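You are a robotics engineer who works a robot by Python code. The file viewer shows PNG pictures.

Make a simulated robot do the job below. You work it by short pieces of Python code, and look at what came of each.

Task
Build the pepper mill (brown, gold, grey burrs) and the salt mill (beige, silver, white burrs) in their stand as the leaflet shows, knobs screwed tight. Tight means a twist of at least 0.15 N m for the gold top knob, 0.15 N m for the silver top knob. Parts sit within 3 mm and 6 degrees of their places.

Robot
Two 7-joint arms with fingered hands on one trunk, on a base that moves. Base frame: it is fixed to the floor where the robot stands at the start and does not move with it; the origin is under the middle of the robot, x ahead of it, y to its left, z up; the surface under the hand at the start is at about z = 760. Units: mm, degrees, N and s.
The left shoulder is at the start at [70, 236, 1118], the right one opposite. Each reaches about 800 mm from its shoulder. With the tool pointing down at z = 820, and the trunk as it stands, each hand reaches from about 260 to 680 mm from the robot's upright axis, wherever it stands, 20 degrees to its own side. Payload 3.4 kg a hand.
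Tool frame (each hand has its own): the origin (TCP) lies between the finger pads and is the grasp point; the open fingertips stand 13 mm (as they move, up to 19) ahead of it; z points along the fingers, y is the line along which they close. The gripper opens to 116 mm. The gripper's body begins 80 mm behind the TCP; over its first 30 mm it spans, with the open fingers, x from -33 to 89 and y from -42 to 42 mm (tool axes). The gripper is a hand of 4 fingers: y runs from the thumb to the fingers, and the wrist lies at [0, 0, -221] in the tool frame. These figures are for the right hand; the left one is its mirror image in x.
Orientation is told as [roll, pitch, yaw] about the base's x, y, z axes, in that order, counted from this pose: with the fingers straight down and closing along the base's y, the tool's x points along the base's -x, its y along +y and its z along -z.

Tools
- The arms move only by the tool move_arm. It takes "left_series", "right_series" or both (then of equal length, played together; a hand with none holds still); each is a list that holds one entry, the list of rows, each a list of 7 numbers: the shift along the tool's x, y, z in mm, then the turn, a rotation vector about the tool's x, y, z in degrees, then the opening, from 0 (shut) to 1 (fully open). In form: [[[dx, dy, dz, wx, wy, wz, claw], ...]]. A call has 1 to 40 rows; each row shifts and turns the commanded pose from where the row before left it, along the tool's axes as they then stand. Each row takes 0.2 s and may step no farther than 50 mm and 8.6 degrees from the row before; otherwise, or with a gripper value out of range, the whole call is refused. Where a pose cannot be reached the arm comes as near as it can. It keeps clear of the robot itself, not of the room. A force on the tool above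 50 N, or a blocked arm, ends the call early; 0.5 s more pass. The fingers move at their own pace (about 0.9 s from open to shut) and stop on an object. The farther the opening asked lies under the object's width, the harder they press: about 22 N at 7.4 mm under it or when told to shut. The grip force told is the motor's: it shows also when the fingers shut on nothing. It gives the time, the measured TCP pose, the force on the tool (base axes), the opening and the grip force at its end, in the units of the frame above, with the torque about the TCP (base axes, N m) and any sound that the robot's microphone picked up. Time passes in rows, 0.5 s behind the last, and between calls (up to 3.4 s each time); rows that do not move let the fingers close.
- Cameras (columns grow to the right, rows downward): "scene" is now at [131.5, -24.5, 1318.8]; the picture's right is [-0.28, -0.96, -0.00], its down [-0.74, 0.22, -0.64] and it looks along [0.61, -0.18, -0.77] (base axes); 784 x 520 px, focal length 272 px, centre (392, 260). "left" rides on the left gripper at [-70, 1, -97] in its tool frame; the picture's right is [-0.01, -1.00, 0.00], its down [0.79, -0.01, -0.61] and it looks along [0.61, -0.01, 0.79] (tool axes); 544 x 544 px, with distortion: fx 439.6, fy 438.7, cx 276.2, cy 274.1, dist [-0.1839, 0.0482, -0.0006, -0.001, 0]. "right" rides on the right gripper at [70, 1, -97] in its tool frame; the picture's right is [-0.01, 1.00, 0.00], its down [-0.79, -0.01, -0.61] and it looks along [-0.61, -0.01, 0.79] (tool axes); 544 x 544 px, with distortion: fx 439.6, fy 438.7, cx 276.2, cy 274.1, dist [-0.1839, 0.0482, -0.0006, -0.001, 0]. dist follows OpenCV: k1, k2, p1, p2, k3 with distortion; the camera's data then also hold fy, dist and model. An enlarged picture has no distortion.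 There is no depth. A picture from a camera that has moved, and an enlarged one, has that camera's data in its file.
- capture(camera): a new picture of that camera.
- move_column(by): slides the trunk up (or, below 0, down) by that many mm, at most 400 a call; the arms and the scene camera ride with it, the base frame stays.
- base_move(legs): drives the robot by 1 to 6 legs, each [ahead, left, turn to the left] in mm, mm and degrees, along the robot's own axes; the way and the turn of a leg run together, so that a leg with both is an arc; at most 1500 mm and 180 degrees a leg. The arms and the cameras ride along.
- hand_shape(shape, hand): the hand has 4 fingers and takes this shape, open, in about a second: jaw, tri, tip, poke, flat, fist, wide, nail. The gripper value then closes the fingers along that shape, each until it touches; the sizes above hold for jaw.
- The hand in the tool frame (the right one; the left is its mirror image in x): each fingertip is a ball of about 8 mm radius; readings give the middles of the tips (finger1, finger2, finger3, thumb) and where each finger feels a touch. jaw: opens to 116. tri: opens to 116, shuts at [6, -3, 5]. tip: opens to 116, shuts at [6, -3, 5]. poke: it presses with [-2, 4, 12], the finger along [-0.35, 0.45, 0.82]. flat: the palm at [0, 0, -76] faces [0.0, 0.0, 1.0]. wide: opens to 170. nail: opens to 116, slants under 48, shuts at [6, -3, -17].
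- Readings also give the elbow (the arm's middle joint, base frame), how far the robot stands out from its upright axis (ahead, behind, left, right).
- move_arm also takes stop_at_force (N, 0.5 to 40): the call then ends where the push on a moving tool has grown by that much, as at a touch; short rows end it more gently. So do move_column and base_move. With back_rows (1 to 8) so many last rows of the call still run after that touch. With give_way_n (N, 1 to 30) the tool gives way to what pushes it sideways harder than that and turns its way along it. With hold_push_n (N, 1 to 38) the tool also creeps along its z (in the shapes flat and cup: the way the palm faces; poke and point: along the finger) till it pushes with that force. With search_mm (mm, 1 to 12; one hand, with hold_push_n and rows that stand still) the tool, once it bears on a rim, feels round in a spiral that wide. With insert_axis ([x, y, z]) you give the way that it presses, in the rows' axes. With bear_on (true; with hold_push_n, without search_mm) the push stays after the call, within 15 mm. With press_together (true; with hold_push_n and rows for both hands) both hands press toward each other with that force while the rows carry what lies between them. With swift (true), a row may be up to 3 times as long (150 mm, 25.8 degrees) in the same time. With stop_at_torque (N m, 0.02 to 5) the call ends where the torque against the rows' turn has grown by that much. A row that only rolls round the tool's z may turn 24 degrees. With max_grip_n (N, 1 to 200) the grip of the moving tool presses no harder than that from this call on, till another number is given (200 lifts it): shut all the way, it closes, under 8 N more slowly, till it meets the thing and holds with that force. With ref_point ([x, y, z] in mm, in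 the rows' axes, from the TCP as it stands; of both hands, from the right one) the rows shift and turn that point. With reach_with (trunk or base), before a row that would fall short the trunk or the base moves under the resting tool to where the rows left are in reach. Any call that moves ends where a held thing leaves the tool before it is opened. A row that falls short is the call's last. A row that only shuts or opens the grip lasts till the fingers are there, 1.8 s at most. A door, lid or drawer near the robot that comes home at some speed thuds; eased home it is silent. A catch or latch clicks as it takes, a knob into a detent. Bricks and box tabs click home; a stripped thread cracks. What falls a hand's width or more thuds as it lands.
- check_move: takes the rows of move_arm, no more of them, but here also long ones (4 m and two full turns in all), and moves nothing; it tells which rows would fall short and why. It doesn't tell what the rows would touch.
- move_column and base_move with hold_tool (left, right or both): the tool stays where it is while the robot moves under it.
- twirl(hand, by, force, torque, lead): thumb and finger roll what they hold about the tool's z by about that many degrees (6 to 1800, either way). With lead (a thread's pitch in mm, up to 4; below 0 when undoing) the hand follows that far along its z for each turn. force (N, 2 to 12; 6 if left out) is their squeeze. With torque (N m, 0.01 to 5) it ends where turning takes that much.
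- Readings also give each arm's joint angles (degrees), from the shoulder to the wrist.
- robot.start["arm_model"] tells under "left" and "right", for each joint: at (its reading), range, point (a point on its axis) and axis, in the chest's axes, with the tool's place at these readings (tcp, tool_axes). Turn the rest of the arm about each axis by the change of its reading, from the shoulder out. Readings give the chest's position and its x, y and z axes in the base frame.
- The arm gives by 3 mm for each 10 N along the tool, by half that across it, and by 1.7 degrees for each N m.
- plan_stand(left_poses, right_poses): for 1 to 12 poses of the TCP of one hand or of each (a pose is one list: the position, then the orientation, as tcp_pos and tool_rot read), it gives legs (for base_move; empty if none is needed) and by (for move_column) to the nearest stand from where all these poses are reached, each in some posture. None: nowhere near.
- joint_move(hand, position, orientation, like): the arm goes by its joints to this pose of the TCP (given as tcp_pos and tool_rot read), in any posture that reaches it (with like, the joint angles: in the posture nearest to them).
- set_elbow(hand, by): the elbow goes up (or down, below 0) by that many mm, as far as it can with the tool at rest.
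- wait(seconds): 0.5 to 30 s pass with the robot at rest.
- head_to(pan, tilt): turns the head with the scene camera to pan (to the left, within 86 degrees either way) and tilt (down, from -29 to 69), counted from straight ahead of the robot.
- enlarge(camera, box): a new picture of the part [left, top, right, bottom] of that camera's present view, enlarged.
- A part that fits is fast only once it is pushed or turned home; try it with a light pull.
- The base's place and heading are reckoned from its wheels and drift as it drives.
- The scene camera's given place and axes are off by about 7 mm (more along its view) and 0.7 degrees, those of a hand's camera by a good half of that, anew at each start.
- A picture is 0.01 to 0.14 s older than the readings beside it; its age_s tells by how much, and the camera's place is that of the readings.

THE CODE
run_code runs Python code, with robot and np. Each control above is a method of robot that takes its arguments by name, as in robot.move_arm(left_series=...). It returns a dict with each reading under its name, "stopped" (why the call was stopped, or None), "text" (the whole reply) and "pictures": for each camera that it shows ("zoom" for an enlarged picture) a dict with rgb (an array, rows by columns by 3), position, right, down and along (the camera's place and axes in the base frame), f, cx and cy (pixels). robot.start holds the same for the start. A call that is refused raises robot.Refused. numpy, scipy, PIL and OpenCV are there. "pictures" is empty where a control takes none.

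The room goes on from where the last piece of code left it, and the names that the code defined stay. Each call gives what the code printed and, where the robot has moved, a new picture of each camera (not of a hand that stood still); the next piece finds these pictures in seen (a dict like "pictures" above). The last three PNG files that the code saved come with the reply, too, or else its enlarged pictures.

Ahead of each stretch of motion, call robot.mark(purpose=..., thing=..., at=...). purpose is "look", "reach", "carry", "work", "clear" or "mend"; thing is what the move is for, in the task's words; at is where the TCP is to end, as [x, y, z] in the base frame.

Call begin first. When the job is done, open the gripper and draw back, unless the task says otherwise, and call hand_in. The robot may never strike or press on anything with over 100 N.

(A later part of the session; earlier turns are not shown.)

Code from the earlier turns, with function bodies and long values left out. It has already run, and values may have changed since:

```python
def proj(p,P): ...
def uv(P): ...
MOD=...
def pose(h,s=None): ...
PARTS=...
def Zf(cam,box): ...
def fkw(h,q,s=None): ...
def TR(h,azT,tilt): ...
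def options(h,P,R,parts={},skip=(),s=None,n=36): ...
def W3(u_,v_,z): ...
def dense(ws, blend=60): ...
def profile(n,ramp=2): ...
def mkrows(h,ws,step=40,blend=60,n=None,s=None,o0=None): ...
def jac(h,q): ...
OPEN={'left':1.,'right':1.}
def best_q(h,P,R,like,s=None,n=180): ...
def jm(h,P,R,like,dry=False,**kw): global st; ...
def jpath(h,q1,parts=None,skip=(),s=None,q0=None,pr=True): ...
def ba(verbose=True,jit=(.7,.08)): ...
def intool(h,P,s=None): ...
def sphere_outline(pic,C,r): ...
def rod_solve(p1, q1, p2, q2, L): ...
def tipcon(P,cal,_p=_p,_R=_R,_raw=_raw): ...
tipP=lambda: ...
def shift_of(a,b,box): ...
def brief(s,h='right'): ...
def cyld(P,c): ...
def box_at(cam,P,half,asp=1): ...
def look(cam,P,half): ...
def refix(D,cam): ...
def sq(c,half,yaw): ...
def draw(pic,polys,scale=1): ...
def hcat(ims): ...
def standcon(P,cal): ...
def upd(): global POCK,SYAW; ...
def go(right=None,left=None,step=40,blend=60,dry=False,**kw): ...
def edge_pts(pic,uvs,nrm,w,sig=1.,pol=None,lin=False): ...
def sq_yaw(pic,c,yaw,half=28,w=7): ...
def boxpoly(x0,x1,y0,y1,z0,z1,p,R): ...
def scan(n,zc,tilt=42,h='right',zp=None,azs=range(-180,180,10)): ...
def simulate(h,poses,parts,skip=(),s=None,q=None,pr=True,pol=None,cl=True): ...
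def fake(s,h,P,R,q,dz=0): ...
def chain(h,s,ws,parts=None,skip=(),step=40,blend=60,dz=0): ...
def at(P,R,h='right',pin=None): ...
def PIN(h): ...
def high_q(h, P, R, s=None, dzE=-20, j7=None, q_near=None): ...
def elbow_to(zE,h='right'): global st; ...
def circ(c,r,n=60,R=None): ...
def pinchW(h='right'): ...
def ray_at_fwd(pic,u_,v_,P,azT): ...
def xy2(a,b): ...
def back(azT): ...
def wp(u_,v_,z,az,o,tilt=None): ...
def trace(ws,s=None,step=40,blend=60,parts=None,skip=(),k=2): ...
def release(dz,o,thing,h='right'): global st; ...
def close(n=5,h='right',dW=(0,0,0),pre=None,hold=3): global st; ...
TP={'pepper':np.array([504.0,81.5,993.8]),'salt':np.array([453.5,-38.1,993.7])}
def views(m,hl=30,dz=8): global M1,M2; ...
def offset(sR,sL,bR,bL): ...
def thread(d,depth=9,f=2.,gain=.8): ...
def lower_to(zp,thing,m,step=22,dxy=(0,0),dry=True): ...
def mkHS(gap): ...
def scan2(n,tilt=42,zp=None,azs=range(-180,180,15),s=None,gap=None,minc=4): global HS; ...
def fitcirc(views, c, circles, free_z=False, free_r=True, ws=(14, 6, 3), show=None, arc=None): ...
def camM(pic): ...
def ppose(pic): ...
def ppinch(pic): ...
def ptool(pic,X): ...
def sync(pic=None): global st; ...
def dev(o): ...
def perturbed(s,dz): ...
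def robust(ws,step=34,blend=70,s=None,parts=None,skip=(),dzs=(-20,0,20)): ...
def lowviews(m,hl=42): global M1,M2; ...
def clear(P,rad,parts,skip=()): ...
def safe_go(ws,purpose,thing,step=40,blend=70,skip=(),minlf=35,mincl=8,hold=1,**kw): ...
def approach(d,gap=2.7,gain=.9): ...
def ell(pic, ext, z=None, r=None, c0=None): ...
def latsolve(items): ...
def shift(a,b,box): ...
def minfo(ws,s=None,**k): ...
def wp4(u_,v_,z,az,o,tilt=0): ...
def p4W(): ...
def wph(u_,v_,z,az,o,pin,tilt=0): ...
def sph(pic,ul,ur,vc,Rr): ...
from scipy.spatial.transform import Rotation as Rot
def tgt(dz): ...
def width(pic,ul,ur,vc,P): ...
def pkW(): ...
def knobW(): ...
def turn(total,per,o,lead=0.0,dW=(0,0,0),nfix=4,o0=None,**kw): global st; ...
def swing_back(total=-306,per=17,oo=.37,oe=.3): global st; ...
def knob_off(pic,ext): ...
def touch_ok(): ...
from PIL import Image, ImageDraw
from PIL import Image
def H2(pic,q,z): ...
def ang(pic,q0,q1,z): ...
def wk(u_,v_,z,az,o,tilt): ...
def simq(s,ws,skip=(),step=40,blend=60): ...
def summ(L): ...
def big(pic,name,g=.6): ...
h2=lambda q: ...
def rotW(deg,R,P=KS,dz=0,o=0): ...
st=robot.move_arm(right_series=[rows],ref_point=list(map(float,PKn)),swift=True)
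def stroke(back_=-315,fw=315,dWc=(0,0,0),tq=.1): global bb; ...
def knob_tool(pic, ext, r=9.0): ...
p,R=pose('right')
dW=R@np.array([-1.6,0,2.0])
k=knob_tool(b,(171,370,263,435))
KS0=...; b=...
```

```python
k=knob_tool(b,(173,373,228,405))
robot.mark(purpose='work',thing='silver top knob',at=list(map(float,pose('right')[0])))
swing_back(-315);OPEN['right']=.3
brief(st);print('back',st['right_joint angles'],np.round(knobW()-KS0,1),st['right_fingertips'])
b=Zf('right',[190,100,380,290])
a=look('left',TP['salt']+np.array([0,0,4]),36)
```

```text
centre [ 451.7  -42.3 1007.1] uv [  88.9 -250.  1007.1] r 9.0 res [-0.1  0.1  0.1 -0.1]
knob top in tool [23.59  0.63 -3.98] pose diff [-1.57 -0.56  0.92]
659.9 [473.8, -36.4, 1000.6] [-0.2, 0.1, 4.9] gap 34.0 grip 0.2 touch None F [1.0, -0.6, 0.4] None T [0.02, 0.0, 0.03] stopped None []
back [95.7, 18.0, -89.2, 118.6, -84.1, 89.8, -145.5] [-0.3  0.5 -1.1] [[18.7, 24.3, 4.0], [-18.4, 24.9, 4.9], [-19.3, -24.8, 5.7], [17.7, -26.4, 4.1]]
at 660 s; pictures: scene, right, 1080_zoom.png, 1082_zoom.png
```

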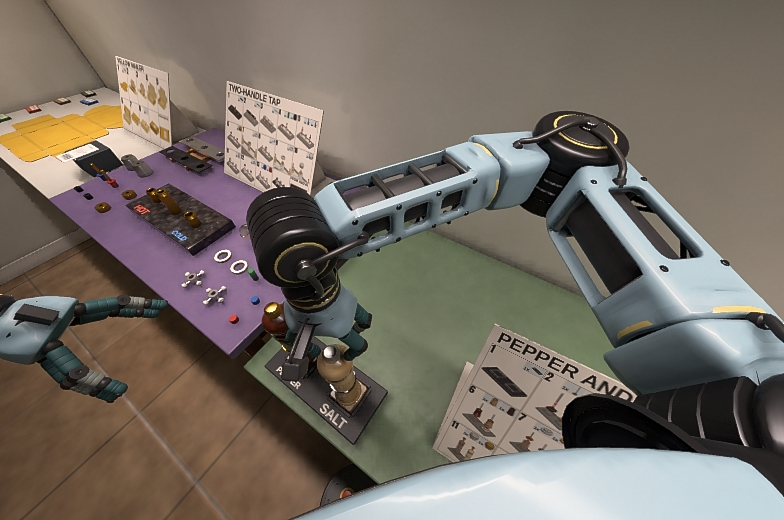

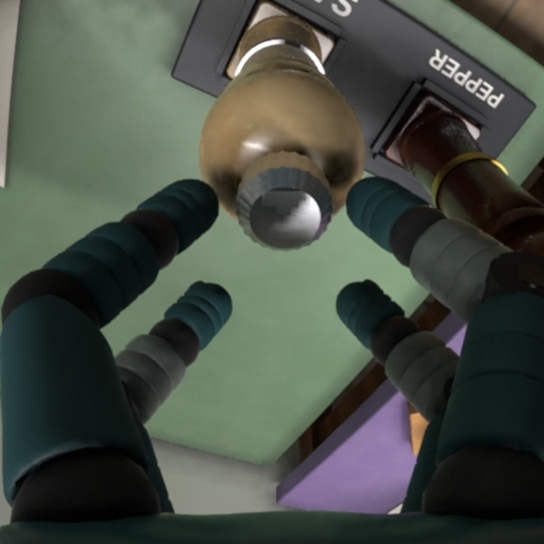

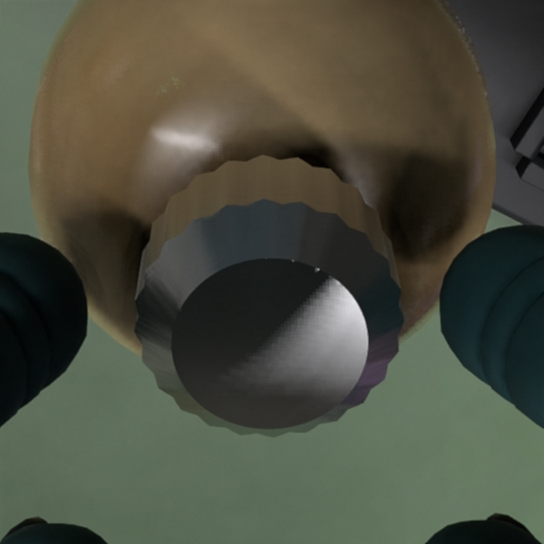

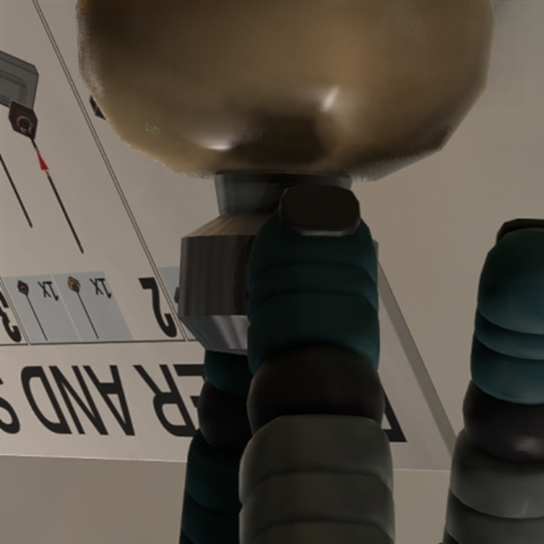

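```python
k=knob_tool(b,(171.5,369,258,429.5))
p,R=pose('right')
dW=R@np.array([k[0]-19.7,0,0.])
robot.mark(purpose='work',thing='silver top knob',at=list(map(float,p+dW)))
close(12,dW=dW,pre=0,hold=3)
b0=Zf('right',[190,100,380,290])
if touch_ok():
    PKn=np.array([18.7,0.2,4.3]);KS0=knobW()
    turn(315,8.4,0,lead=1.0,stop_at_torque=0.08,max_grip_n=12)
    brief(st);print(st['right_fingertips'],st['right_joint angles'],knobW()-KS0)
b=Zf('right',[190,100,380,290])
a=look('left',TP['salt']+np.array([0,0,4]),36)
```

```text
centre [ 452.4  -38.6 1006.4] uv [  88.3 -246.2 1006.4] r 9.0 res [ 0. -0. -0.  0.]
knob top in tool [20.44  0.43 -4.41] pose diff [-1.01 -0.87  1.38]
661.7 [473.4, -36.7, 1000.2] [-0.2, 0.0, 4.9] gap 14.5 grip 11.7 touch [[18.1, 12.6, 4.0], None, None, [19.2, -12.4, 4.2]] F [-0.1, -0.5, 0.4] [0.04, -0.37, 0.16] T [0.03, -0.03, -0.01] stopped None []
[[19.2, 18.2, 3.7], [-18.1, 6.4, 4.0], [-18.6, -4.7, 4.3], [18.1, -17.1, 4.1]]
670.6 [467.4, -24.5, 1001.9] [-0.1, 0.0, 50.4] gap 0.0 grip 10.1 touch None F [1.0, -0.1, -0.7] None T [-0.01, -0.02, 0.05] stopped stopped in row 38 (right hand): the held thing left the tool; the commanded pose is now the measured one ['stopped in row 38 (right hand): the held thing left the tool; the commanded pose is now the measured one']
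[[18.7, 6.3, 5.0], [-19.6, 6.1, 5.3], [-18.3, -7.3, 5.0], [17.9, -6.9, 4.5]] [118.7, 12.0, -106.2, 116.1, -67.9, 70.1, 164.6] [ 0.58 -0.67  1.7 ]
at 671 s; pictures: scene, right, 1085_zoom.png, 1087_zoom.png, 1089_zoom.png
```

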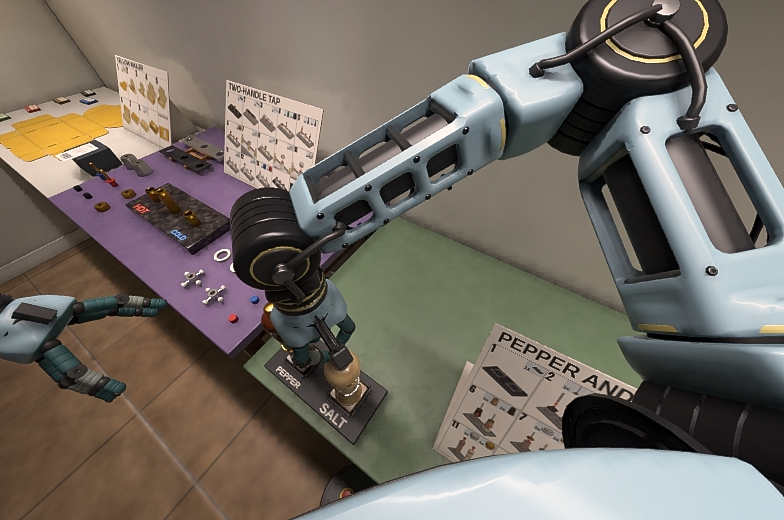

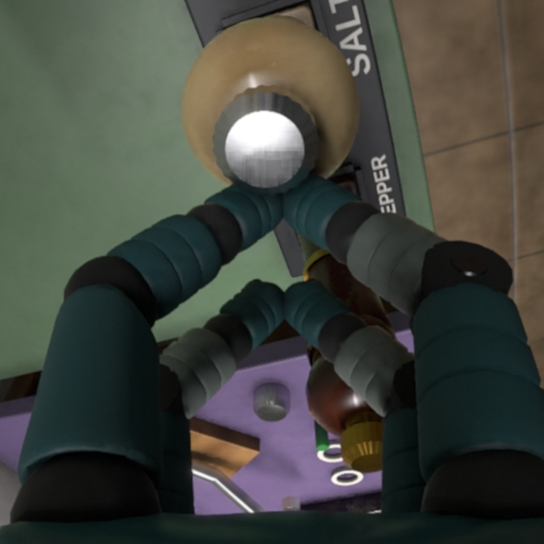

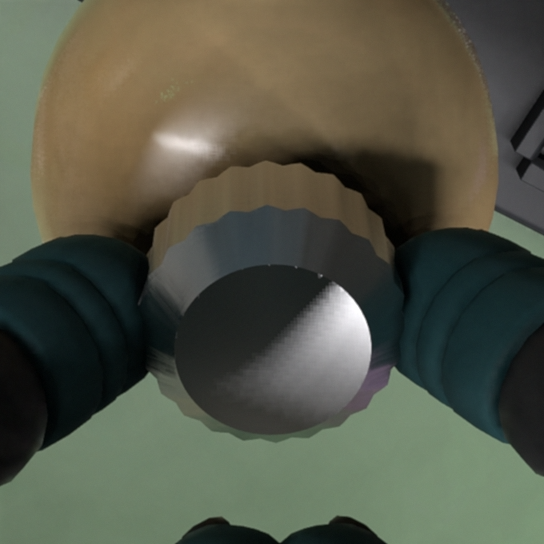

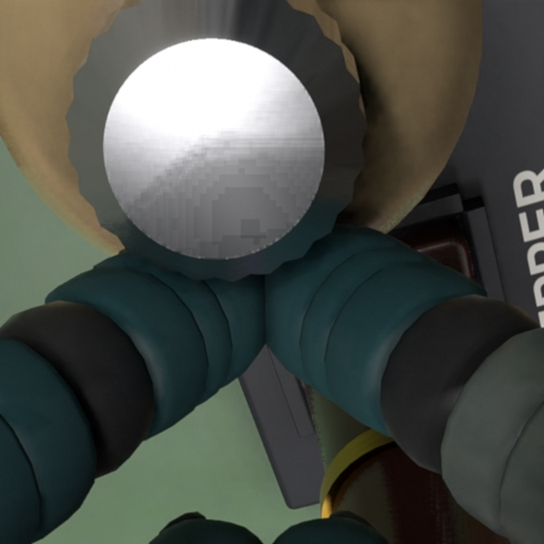

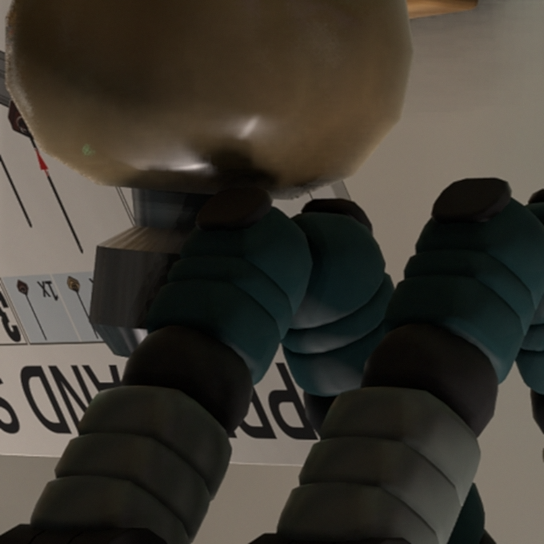

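```python
k=knob_tool(b,(103,325,38,259))
a=look('left',[453.5,-38.5,895],135)
c=look('left',[453.5,-38.5,793],50)
```

```text
centre [ 443.   -57.1 1009.5] uv [  85.9 -266.9 1009.5] r 9.0 res [-1.5  1.5  1.5 -1.7]
knob top in tool [39.97 -4.25 -6.55] pose diff [-2.18  0.89  1.  ]
at 671 s; pictures: 1092_zoom.png, 1094_zoom.png
```

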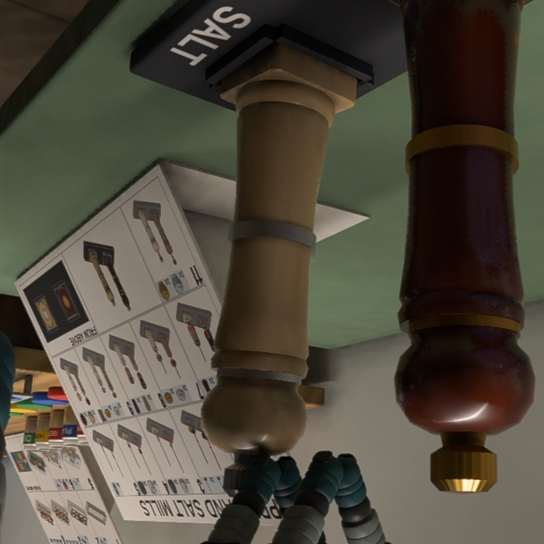

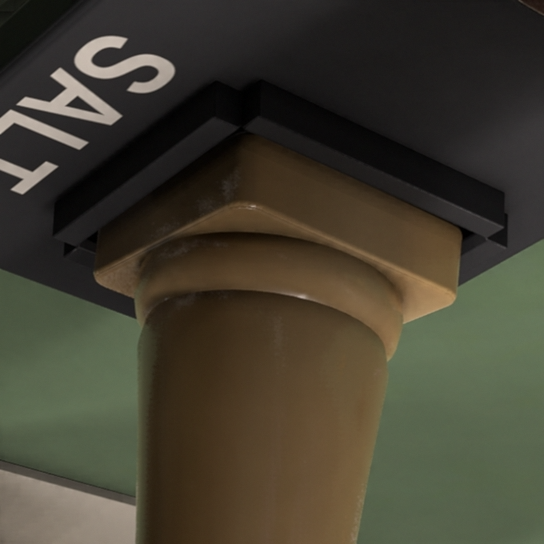

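```python
p,R=pose('right')
dW=np.array([10.2,19.0,0]);d=R.T@dW
robot.mark(purpose='mend',thing='salt mill',at=list(map(float,p+dW)))
w=np.array([1,2,2.5,2.7,2.7,2.7,2.5,2,1.5,1]);w=w/w.sum()
st=robot.move_arm(right_series=[[[*map(float,d*k_),0,0,0,0.] for k_ in w]],stop_at_force=5)
brief(st)
a=look('left',[453.5,-38.5,895],135)
c=look('left',[453.5,-38.5,793],50)
b=Zf('right',[170,60,380,270])
```

```text
673.1 [476.0, -4.9, 1002.3] [-0.1, 0.0, 50.5] gap 0.0 grip 12.0 touch None F [0.4, -0.8, 0.2] None T [-0.01, 0.01, -0.01] stopped None []
at 673 s; pictures: scene, right, 1097_zoom.png, 1099_zoom.png, 1100_zoom.png
```

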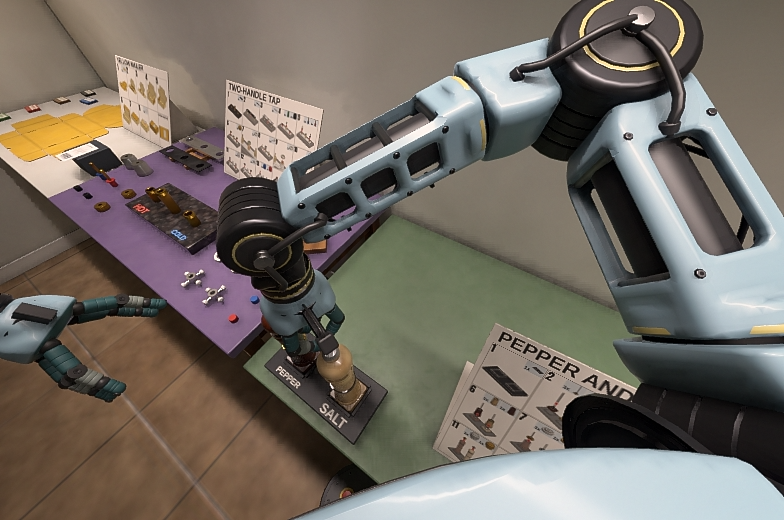

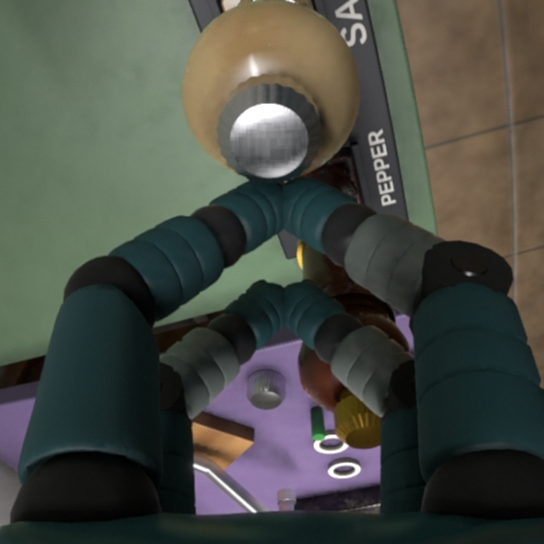

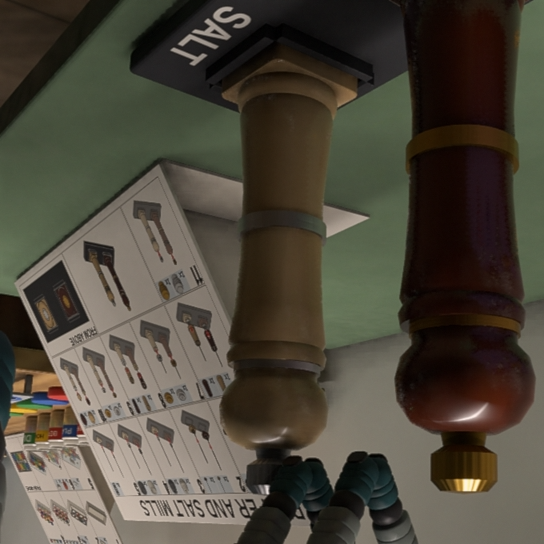

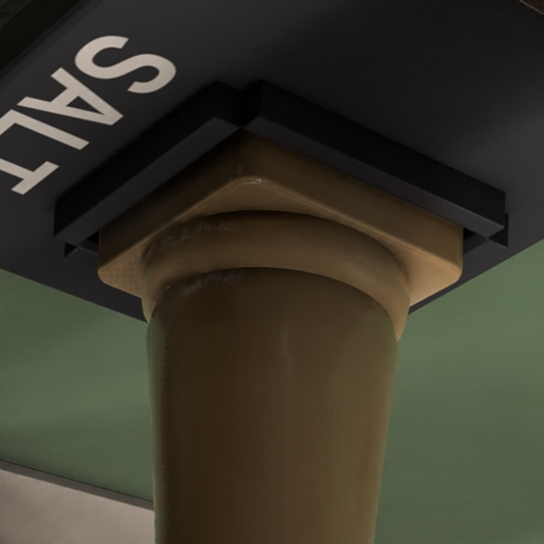

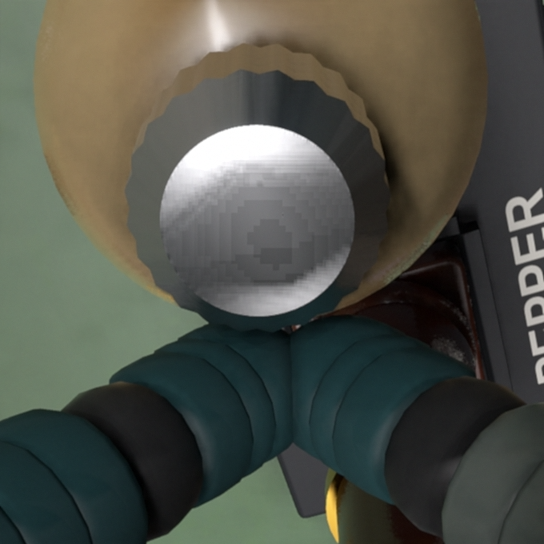

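```python
k=knob_tool(b,(160,355,124,317))
p,R=pose('right')
dW=R@np.array([k[0]-19.8,k[1]-0.0,k[2]+4.6]);print(dW)
PKn=np.array([18.7,0.2,4.3])
tr=[.15,.3,.3,.2,.05,0,0,0];ro=[0,-4,-10,-18,-22,-22,-16,-8]
rows=[[0,0,0,0,0,0,.37]];Rp=R
for i,(t_,r_) in enumerate(zip(tr,ro)):
    rows.append([*map(float,Rp.T@dW*t_),0,0,float(r_),.37 if i<6 else .3]);Rp=Rp@Rot.from_rotvec([0,0,np.radians(r_)]).as_matrix()
rows.append([0,0,0,0,0,0,.3])
robot.mark(purpose='mend',thing='silver top knob',at=list(map(float,p+R@PKn+dW-Rp@PKn)))
st=robot.move_arm(right_series=[rows],ref_point=list(map(float,PKn)),swift=True);OPEN['right']=.3
brief(st);print(knobW(),st['right_joint angles'],st['right_fingertips'])
b=Zf('right',[190,100,380,290])
a=look('left',TP['salt']+np.array([0,0,4]),36)
```

```text
centre [ 452.6  -37.9 1005.7] uv [  88.3 -245.5 1005.7] r 9.0 res [-0.5  0.5  0.5 -0.5]
knob top in tool [40.8  -3.14 -3.55] pose diff [ 0.13  0.47 -0.2 ]
[-10.94 -18.2   -1.04]
676.3 [437.3, -27.5, 1001.7] [0.2, 0.1, 150.5] gap 34.3 grip 0.1 touch None F [-0.3, -0.7, -0.2] None T [0.02, -0.03, -0.02] stopped None []
[453.48 -36.9  997.43] [108.6, 11.1, -97.2, 118.4, -75.5, 78.6, 73.0] [[19.3, 25.6, 5.6], [-18.2, 24.7, 4.0], [-19.3, -26.1, 4.7], [18.2, -26.1, 4.8]]
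at 676 s; pictures: scene, right, 1103_zoom.png, 1105_zoom.png
```

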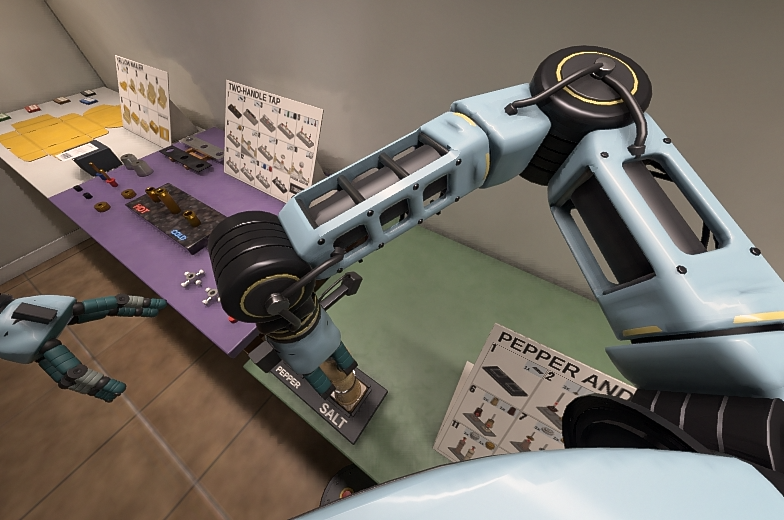

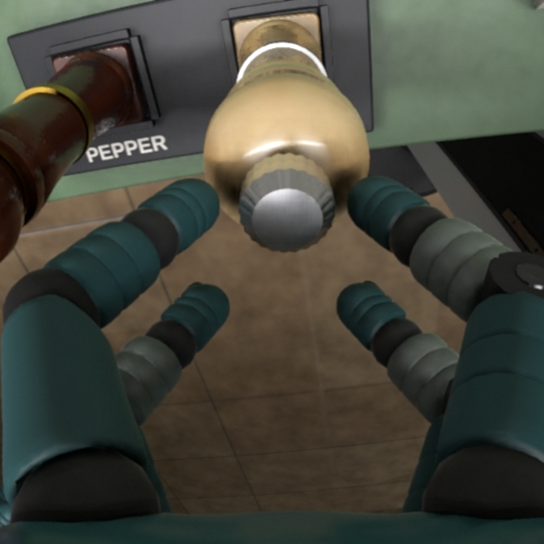

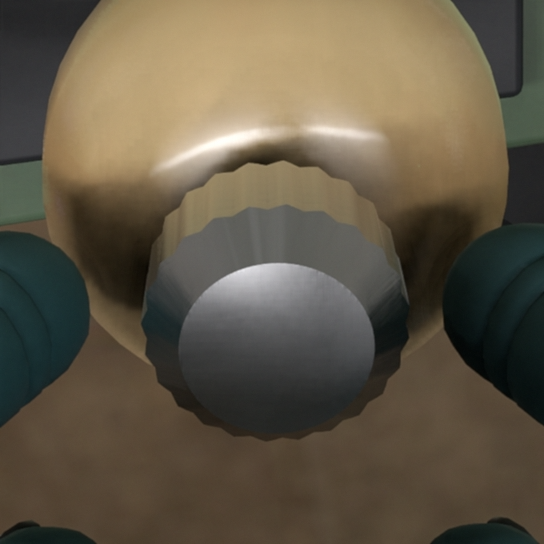

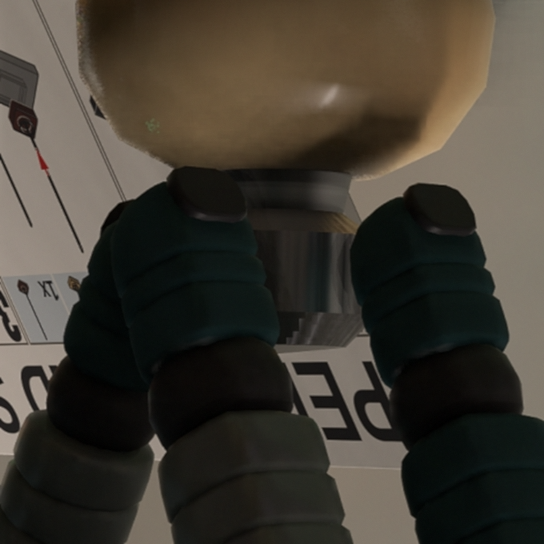

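```python
k=knob_tool(b,(179,376,263,433))
p,R=pose('right')
dW=R@np.array([k[0]-19.7,k[1]-0.1,0.])
robot.mark(purpose='mend',thing='silver top knob',at=list(map(float,p+dW)))
close(22,dW=dW,pre=0,hold=3)
b=Zf('right',[190,100,380,290])
```

```text
centre [ 453.7  -38.8 1005.6] uv [  89.6 -246.  1005.6] r 9.0 res [ 0.3 -0.3 -0.3  0.4]
knob top in tool [20.2   0.66 -3.95] pose diff [-0.85 -0.84 -0.12]
678.2 [436.9, -27.8, 1001.8] [0.2, 0.1, 150.4] gap 13.6 grip 22.3 touch [[17.1, 13.1, 4.2], None, None, [19.2, -11.6, 3.8]] F [-0.6, 0.4, 0.7] [-0.13, -0.02, 0.79] T [0.0, 0.0, 0.0] stopped None []
[[18.7, 17.7, 3.9], [-19.7, 6.9, 3.7], [-19.6, -5.2, 4.0], [18.4, -18.4, 4.1]]
at 678 s; pictures: scene, right, 1108_zoom.png
```

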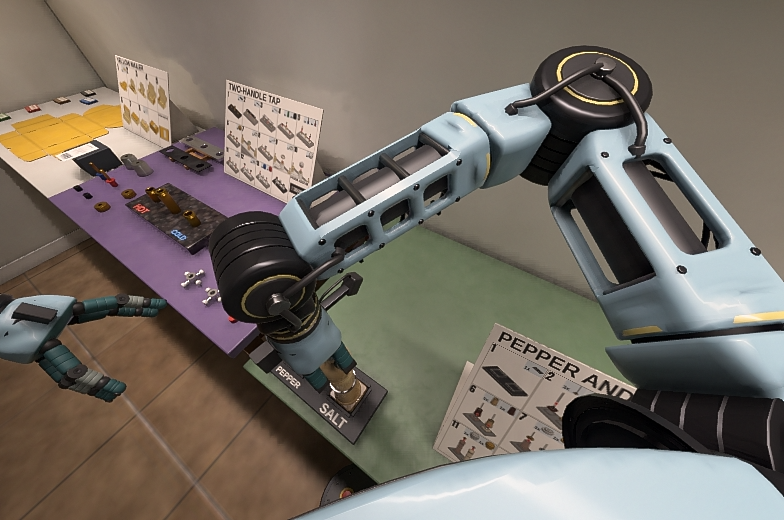

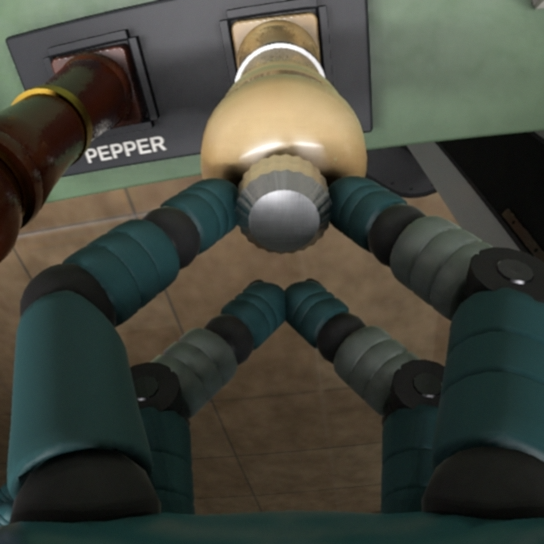

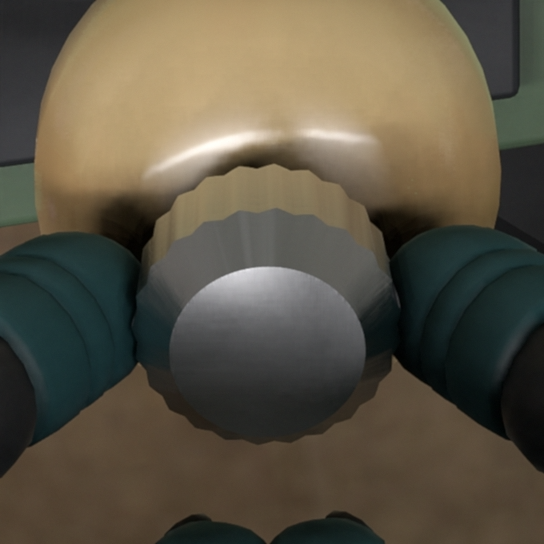

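```python
PKn=np.array([18.6,0.0,4.1])
robot.mark(purpose='work',thing='silver top knob',at=list(map(float,pose('right')[0])))
turn(27,3,0,stop_at_torque=0.2,max_grip_n=22)
brief(st);print(st['right_fingertips'],st['right_joint angles'],knobW())
b=Zf('right',[190,100,380,290])
c=look('left',[453.5,-38.5,793],50)
```

```text
680.6 [441.8, -22.1, 1000.7] [0.2, 0.0, 127.7] gap 0.1 grip 0.1 touch [None, None, None, [24.2, -10.9, 11.8]] F [0.4, 0.7, 0.9] None T [-0.04, -0.03, 0.04] stopped stopped in row 9 (right hand): the held thing left the tool; the commanded pose is now the measured one ['stopped in row 9 (right hand): the held thing left the tool; the commanded pose is now the measured one']
[[19.3, 7.7, 4.8], [-19.0, 6.3, 5.8], [-19.0, -5.6, 5.0], [19.0, -10.5, 5.0]] [111.1, 10.7, -99.2, 117.1, -73.5, 76.4, 93.8] [453.16 -36.83 996.6 ]
at 681 s; pictures: scene, right, 1111_zoom.png, 1113_zoom.png
```

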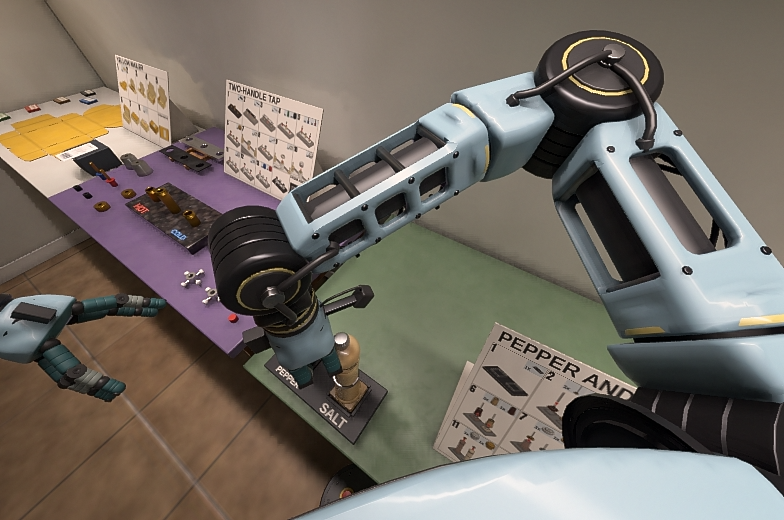

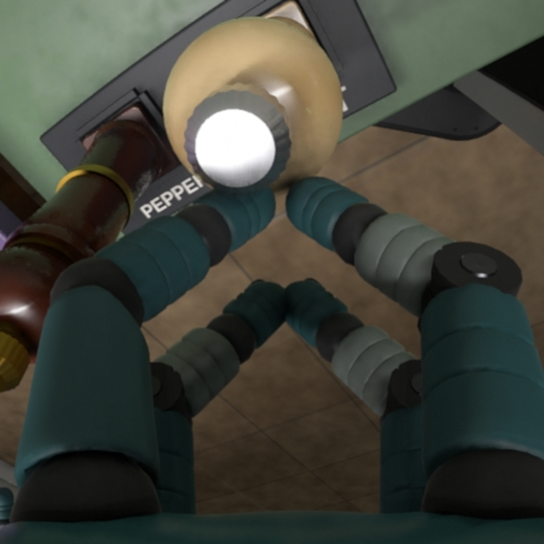

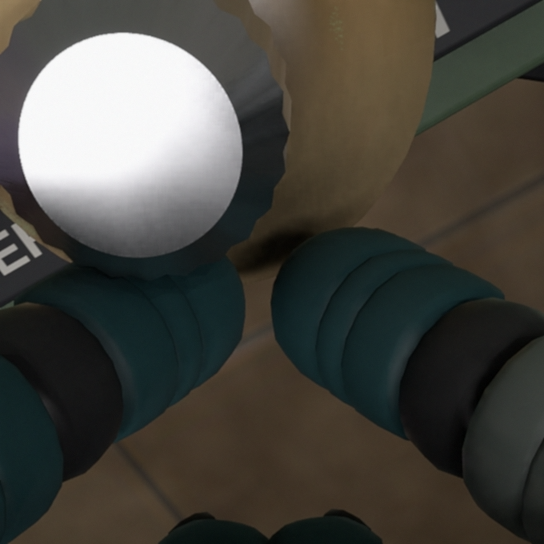

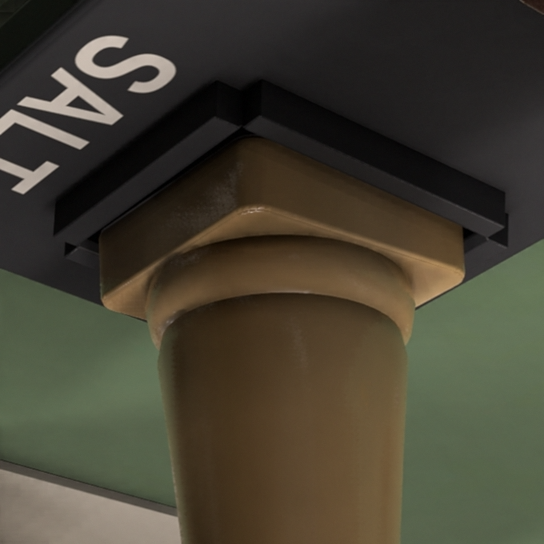

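```python
k=knob_tool(b,(18.5,243,32,258))
p,R=pose('right')
a=look('left',[453.5,-38.5,895],135)
s1=look('scene',[453.5,-38.5,900],130)
```

```text
centre [ 474.1  -50.5 1007.9] uv [ 112.8 -249.9 1007.9] r 9.0 res [-2.1  2.2  2.1 -2.4]
knob top in tool [ 40.89 -10.93  -7.74] pose diff [-1.38 -2.71 -0.5 ]
at 681 s; pictures: 1116_zoom.png, 1118_zoom.png
```

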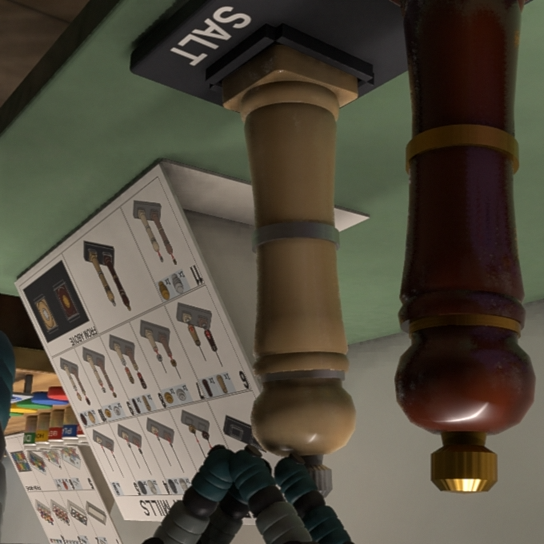

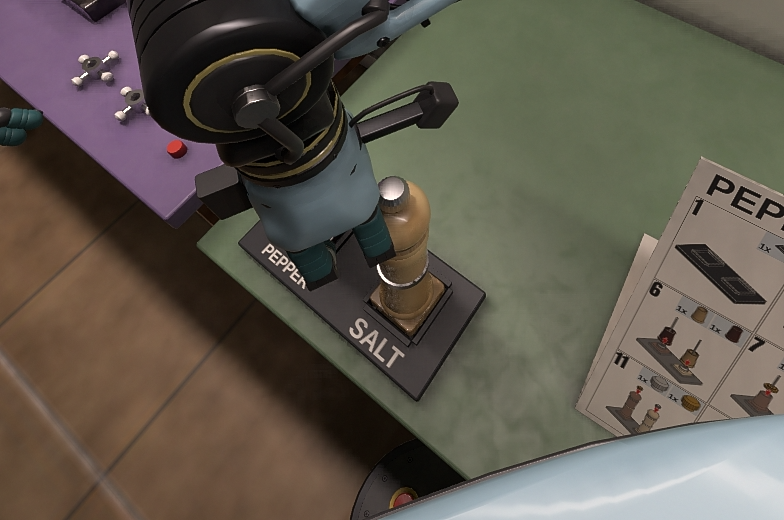

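```python
p,R=pose('right')
dW=np.array([-21.5,11.5,0.]);d=R.T@dW
robot.mark(purpose='mend',thing='salt mill',at=list(map(float,p+dW)))
w=np.array([1,2,2.6,3,3,3,2.8,2.4,1.8,1.2]);w=w/w.sum()
st=robot.move_arm(right_series=[[[*map(float,d*k_),0,0,0,0.] for k_ in w]],stop_at_force=5)
brief(st)
a=look('left',[453.5,-38.5,895],135)
c=look('left',[453.5,-38.5,793],50)
b=Zf('right',[140,60,350,270])
```

```text
683.0 [421.4, -11.9, 1001.3] [0.2, 0.1, 127.8] gap 0.1 grip 22.1 touch None F [-0.1, 0.1, -0.4] None T [-0.03, 0.01, 0.02] stopped None []
at 683 s; pictures: scene, right, 1121_zoom.png, 1123_zoom.png, 1124_zoom.png
```

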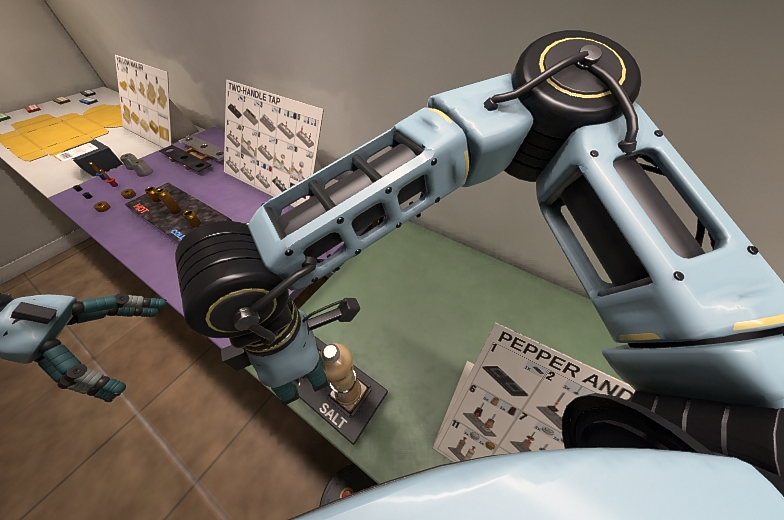

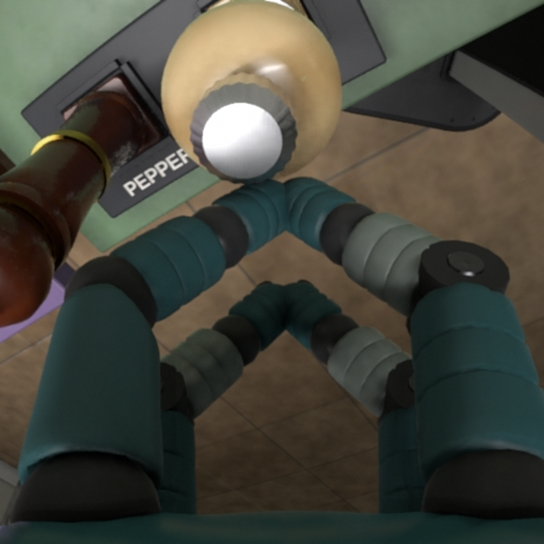

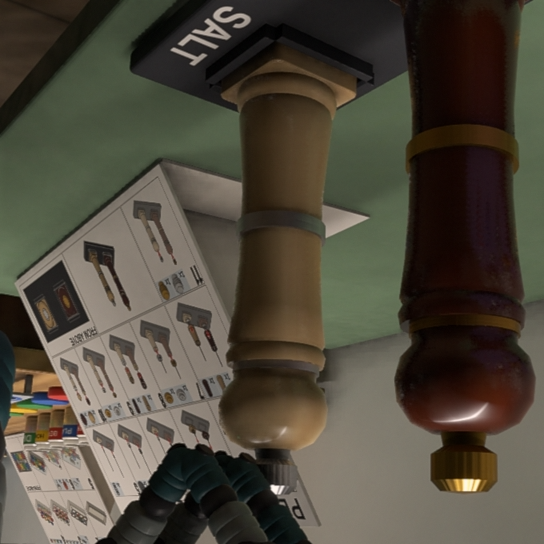

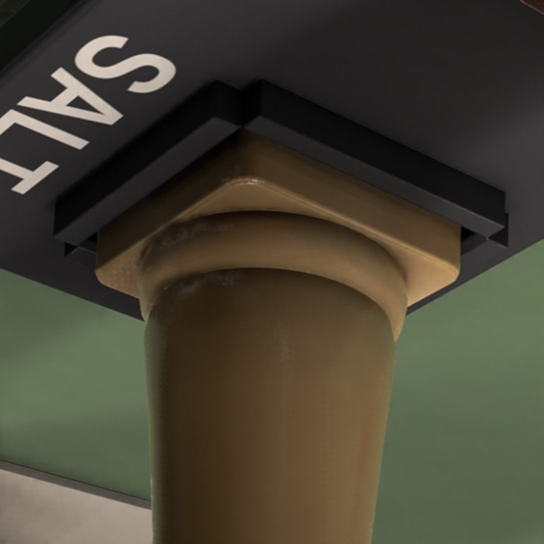

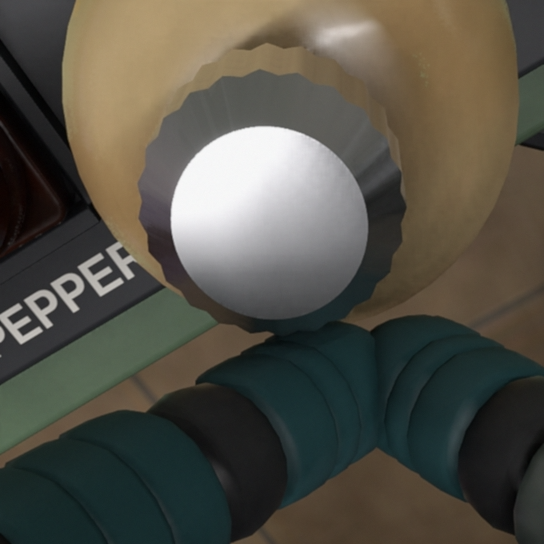

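```python
k=knob_tool(b,(171,369,126,320))
print(uv(pose('left')[0]),st['left_joint angles'],MOD['left']['rng'].T, OPEN)
def wl(u_,v_,z,az,o,tilt):
    R=TR('left',az,tilt);return (W3(u_,v_,z)-R@np.array([0,0,4.5]),R,o)
HS=mkHS(76)
rgl=MOD['left']['rng']
def summl(L): 
    k=int(np.argmin([l[1][0] for l in L]));return f"{round(L[k][1][0])}{L[k][1][1][:4]}@{k} mg{round(min(min((l[0]-rgl[:,0]).min(),(rgl[:,1]-l[0]).min()) for l in L))} e{round(max(l[2] for l in L),1)}"
for t in (60,75,90):
  for az in (0,-15,-30):
    dv=np.array([np.cos(np.radians(az)),np.sin(np.radians(az))])
    pre=np.array([89.5,-246])-dv*90
    ws=[wl(-70,-110,940,(az-52)/2,.66,(t+40)/2),wl(pre[0],pre[1],910,az,.66,t),wl(89.5,-246,908,az,.66,t)]
    ps=mkrows('left',ws,40,60)
    L=simulate('left',ps[1],PARTS,('saltbody',),pr=False)
    print(t,az,summl(L),L[-1][0].round(),uv(L[-1][3]).round(),robot.check_move(left_series=[ps[0]])['text'].split('\n')[0][:200])
```

```text
centre [ 453.   -38.5 1005.9] uv [  88.9 -246.  1005.9] r 9.0 res [-0.  0.  0. -0.]
knob top in tool [41.43 -9.47 -5.15] pose diff [-1.28  0.28 -0.62]
[-60.53  25.27 984.5 ] [79.8, 84.0, -85.2, 100.2, -51.8, 82.6, 0.5] [[ -66.  -23. -147.    2. -164. -115. -172.]
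 [ 170.  147.  147.  144.  164.  115.  172.]] {'left': 1.0, 'right': 0.0}
60 0 8pepb@11 mg0 e173.5 [ 32.  64. -93. 144. -21. -47. -27.] [-347.  -60. 1065.] left hand would fall short: row 6, 7, 8, 9, 10, 11 (row 6: joint 4 at its end (1 is at the shoulder); short by 8.0 mm and 1.0 degrees; the last pose is in reach with the trunk moved by 50.0 mm; with r
60 -15 6pepb@10 mg0 e70.6 [  75.   65. -126.  144.  -18.  -28.  -18.] [-319.  -18. 1138.] left hand would fall short: row 7, 8, 9, 10 (row 7: joint 4 at its end (1 is at the shoulder); short by 30.0 mm and 4.0 degrees; the last pose is in reach with the trunk moved by 50.0 mm; with reach_w
60 -30 17pepb@9 mg2 e0.3 [  58.   70. -101.  140. -123.   14.   82.] [-343.  -33. 1122.] every row is in reach
75 0 85pepb@8 mg0 e329.9 [ 111.  123. -147.  144.  -27.  -14.  -43.] [-479. -204. 1119.] left hand would fall short: row 8, 9, 10, 11 (row 8: joint 4 at its end (1 is at the shoulder); short by 23.0 mm and 5.0 degrees; another posture of the arm reaches the last pose; with reach_with the 
75 -15 7pepb@9 mg0 e211.7 [  80.   59. -143.  139.  106.   36. -148.] [-294.   -9. 1141.] every row is in reach
75 -30 17pepb@9 mg11 e0.2 [  54.   70. -106.  132.   22.   11.  -69.] [-348.  -38. 1113.] every row is in reach
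90 0 9pepk@12 mg0 e269.9 [  61.   48. -139.  130.   96.   67. -149.] [-259.  -23. 1076.] every row is in reach
90 -15 30pepb@13 mg2 e0.2 [  58.   60. -128.  127.   74.   43. -127.] [-312.  -29. 1093.] every row is in reach
90 -30 18pepb@10 mg21 e0.2 [  52.   64. -111.  121.   35.   33.  -86.] [-329.  -36. 1093.] every row is in reach
at 683 s; pictures: scene
```

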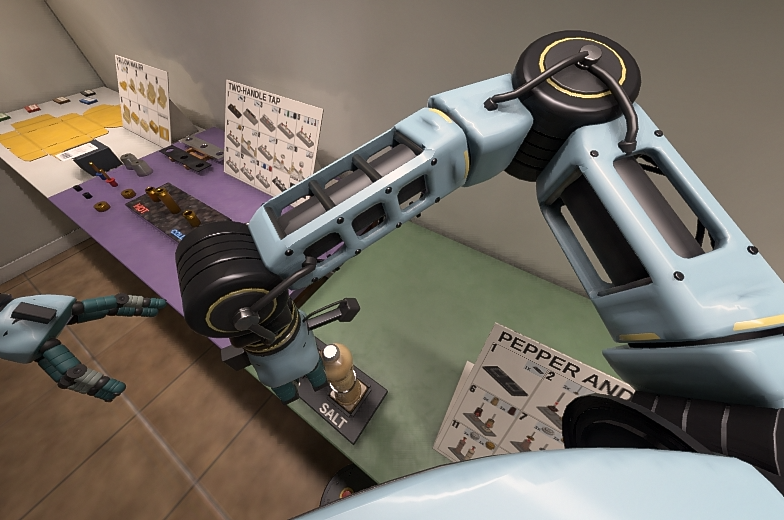

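```python
HS=mkHS(68)
for t,az,z,back_ in ((90,-30,905,70),(85,-28,905,70),(90,-25,900,65),(90,-35,905,70)):
    dv=np.array([np.cos(np.radians(az)),np.sin(np.radians(az))])
    pre=np.array([89.5,-246])-dv*back_
    ws=[wl(-55,-110,915,-45,.62,78),wl(pre[0]-dv[0]*40,pre[1]-dv[1]*40,z,az-5,.58,t),wl(pre[0],pre[1],z,az,.58,t),wl(89.5,-246,z,az,.58,t)]
    ps=mkrows('left',ws,36,40)
    L=simulate('left',ps[1],PARTS,('saltbody',),pr=False)
    print(t,az,summl(L),robot.check_move(left_series=[ps[0]])['text'].split('\n')[0][:200])
    if az==-30:
        for l in L: print('   ',l[0].round(),round(l[1][0]),l[1][1],uv(l[3]).round())
```

```text
90 -30 19pepb@12 mg23 e0.2 every row is in reach
    [ 79.  85. -86. 101. -50.  81.  -0.] 149 pepbody [-390.  -53. 1182.]
    [ 77.  86. -87. 102. -47.  79.  -3.] 140 pepbody [-396.  -58. 1181.]
    [ 74.  88. -89. 104. -41.  75.  -7.] 126 pepbody [-404.  -65. 1180.]
    [ 71.  90. -92. 106. -35.  71. -13.] 113 pepbody [-410.  -70. 1179.]
    [ 68.  90. -95. 107. -29.  69. -20.] 102 pepbody [-413.  -72. 1177.]
    [ 65.  90. -98. 107. -22.  67. -27.] 94 pepbody [-413.  -73. 1174.]
    [  61.   89. -101.  108.  -15.   65.  -35.] 85 pepbody [-410.  -71. 1169.]
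    [  58.   87. -104.  110.   -9.   62.  -43.] 73 pepbody [-407.  -69. 1163.]
    [  55.   85. -107.  113.   -1.   57.  -51.] 59 pepbody [-402.  -66. 1154.]
    [  51.   82. -108.  116.    7.   53.  -61.] 51 pepbody [-394.  -61. 1141.]
    [  48.   78. -108.  119.   15.   47.  -70.] 41 pepbody [-384.  -57. 1128.]
    [  46.   74. -106.  121.   22.   40.  -76.] 28 pepbody [-369.  -52. 1112.]
    [  45.   69. -105.  121.   25.   35.  -79.] 19 pepbody [-353.  -47. 1096.]
    [  44.   66. -103.  121.   28.   33.  -81.] 21 pepbody [-342.  -46. 1086.]
    [  43.   65. -103.  120.   28.   32.  -82.] 23 pepbody [-338.  -45. 1083.]
85 -28 22pepb@12 mg18 e0.2 every row is in reach
90 -25 24pepb@13 mg22 e0.2 every row is in reach
90 -35 14pepb@11 mg26 e0.2 every row is in reach
at 683 s; pictures: scene
```

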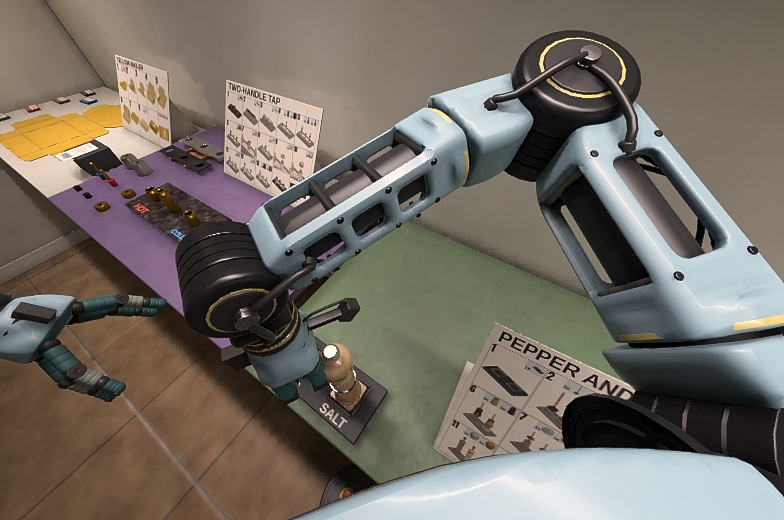

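```python
a=look('left',[453.2,-38.5,905],60)
im=Image.fromarray((np.clip((a['rgb']/255.)**.65,0,1)*255).astype('uint8')).resize((1088,1088),Image.BICUBIC);d=ImageDraw.Draw(im)
for z in range(860,961,10):
    q=np.array(proj(a,np.array([453.2,-38.5,z])))*2;d.line([q[0]-330,q[1],q[0]-260,q[1]],fill=(255,255,0));d.text((q[0]-360,q[1]-6),str(z),fill=(255,255,0));d.ellipse([q[0]-2,q[1]-2,q[0]+2,q[1]+2],fill=(255,0,0))
im.save('ov.png')
```

```text
at 683 s; pictures: ov.png
```

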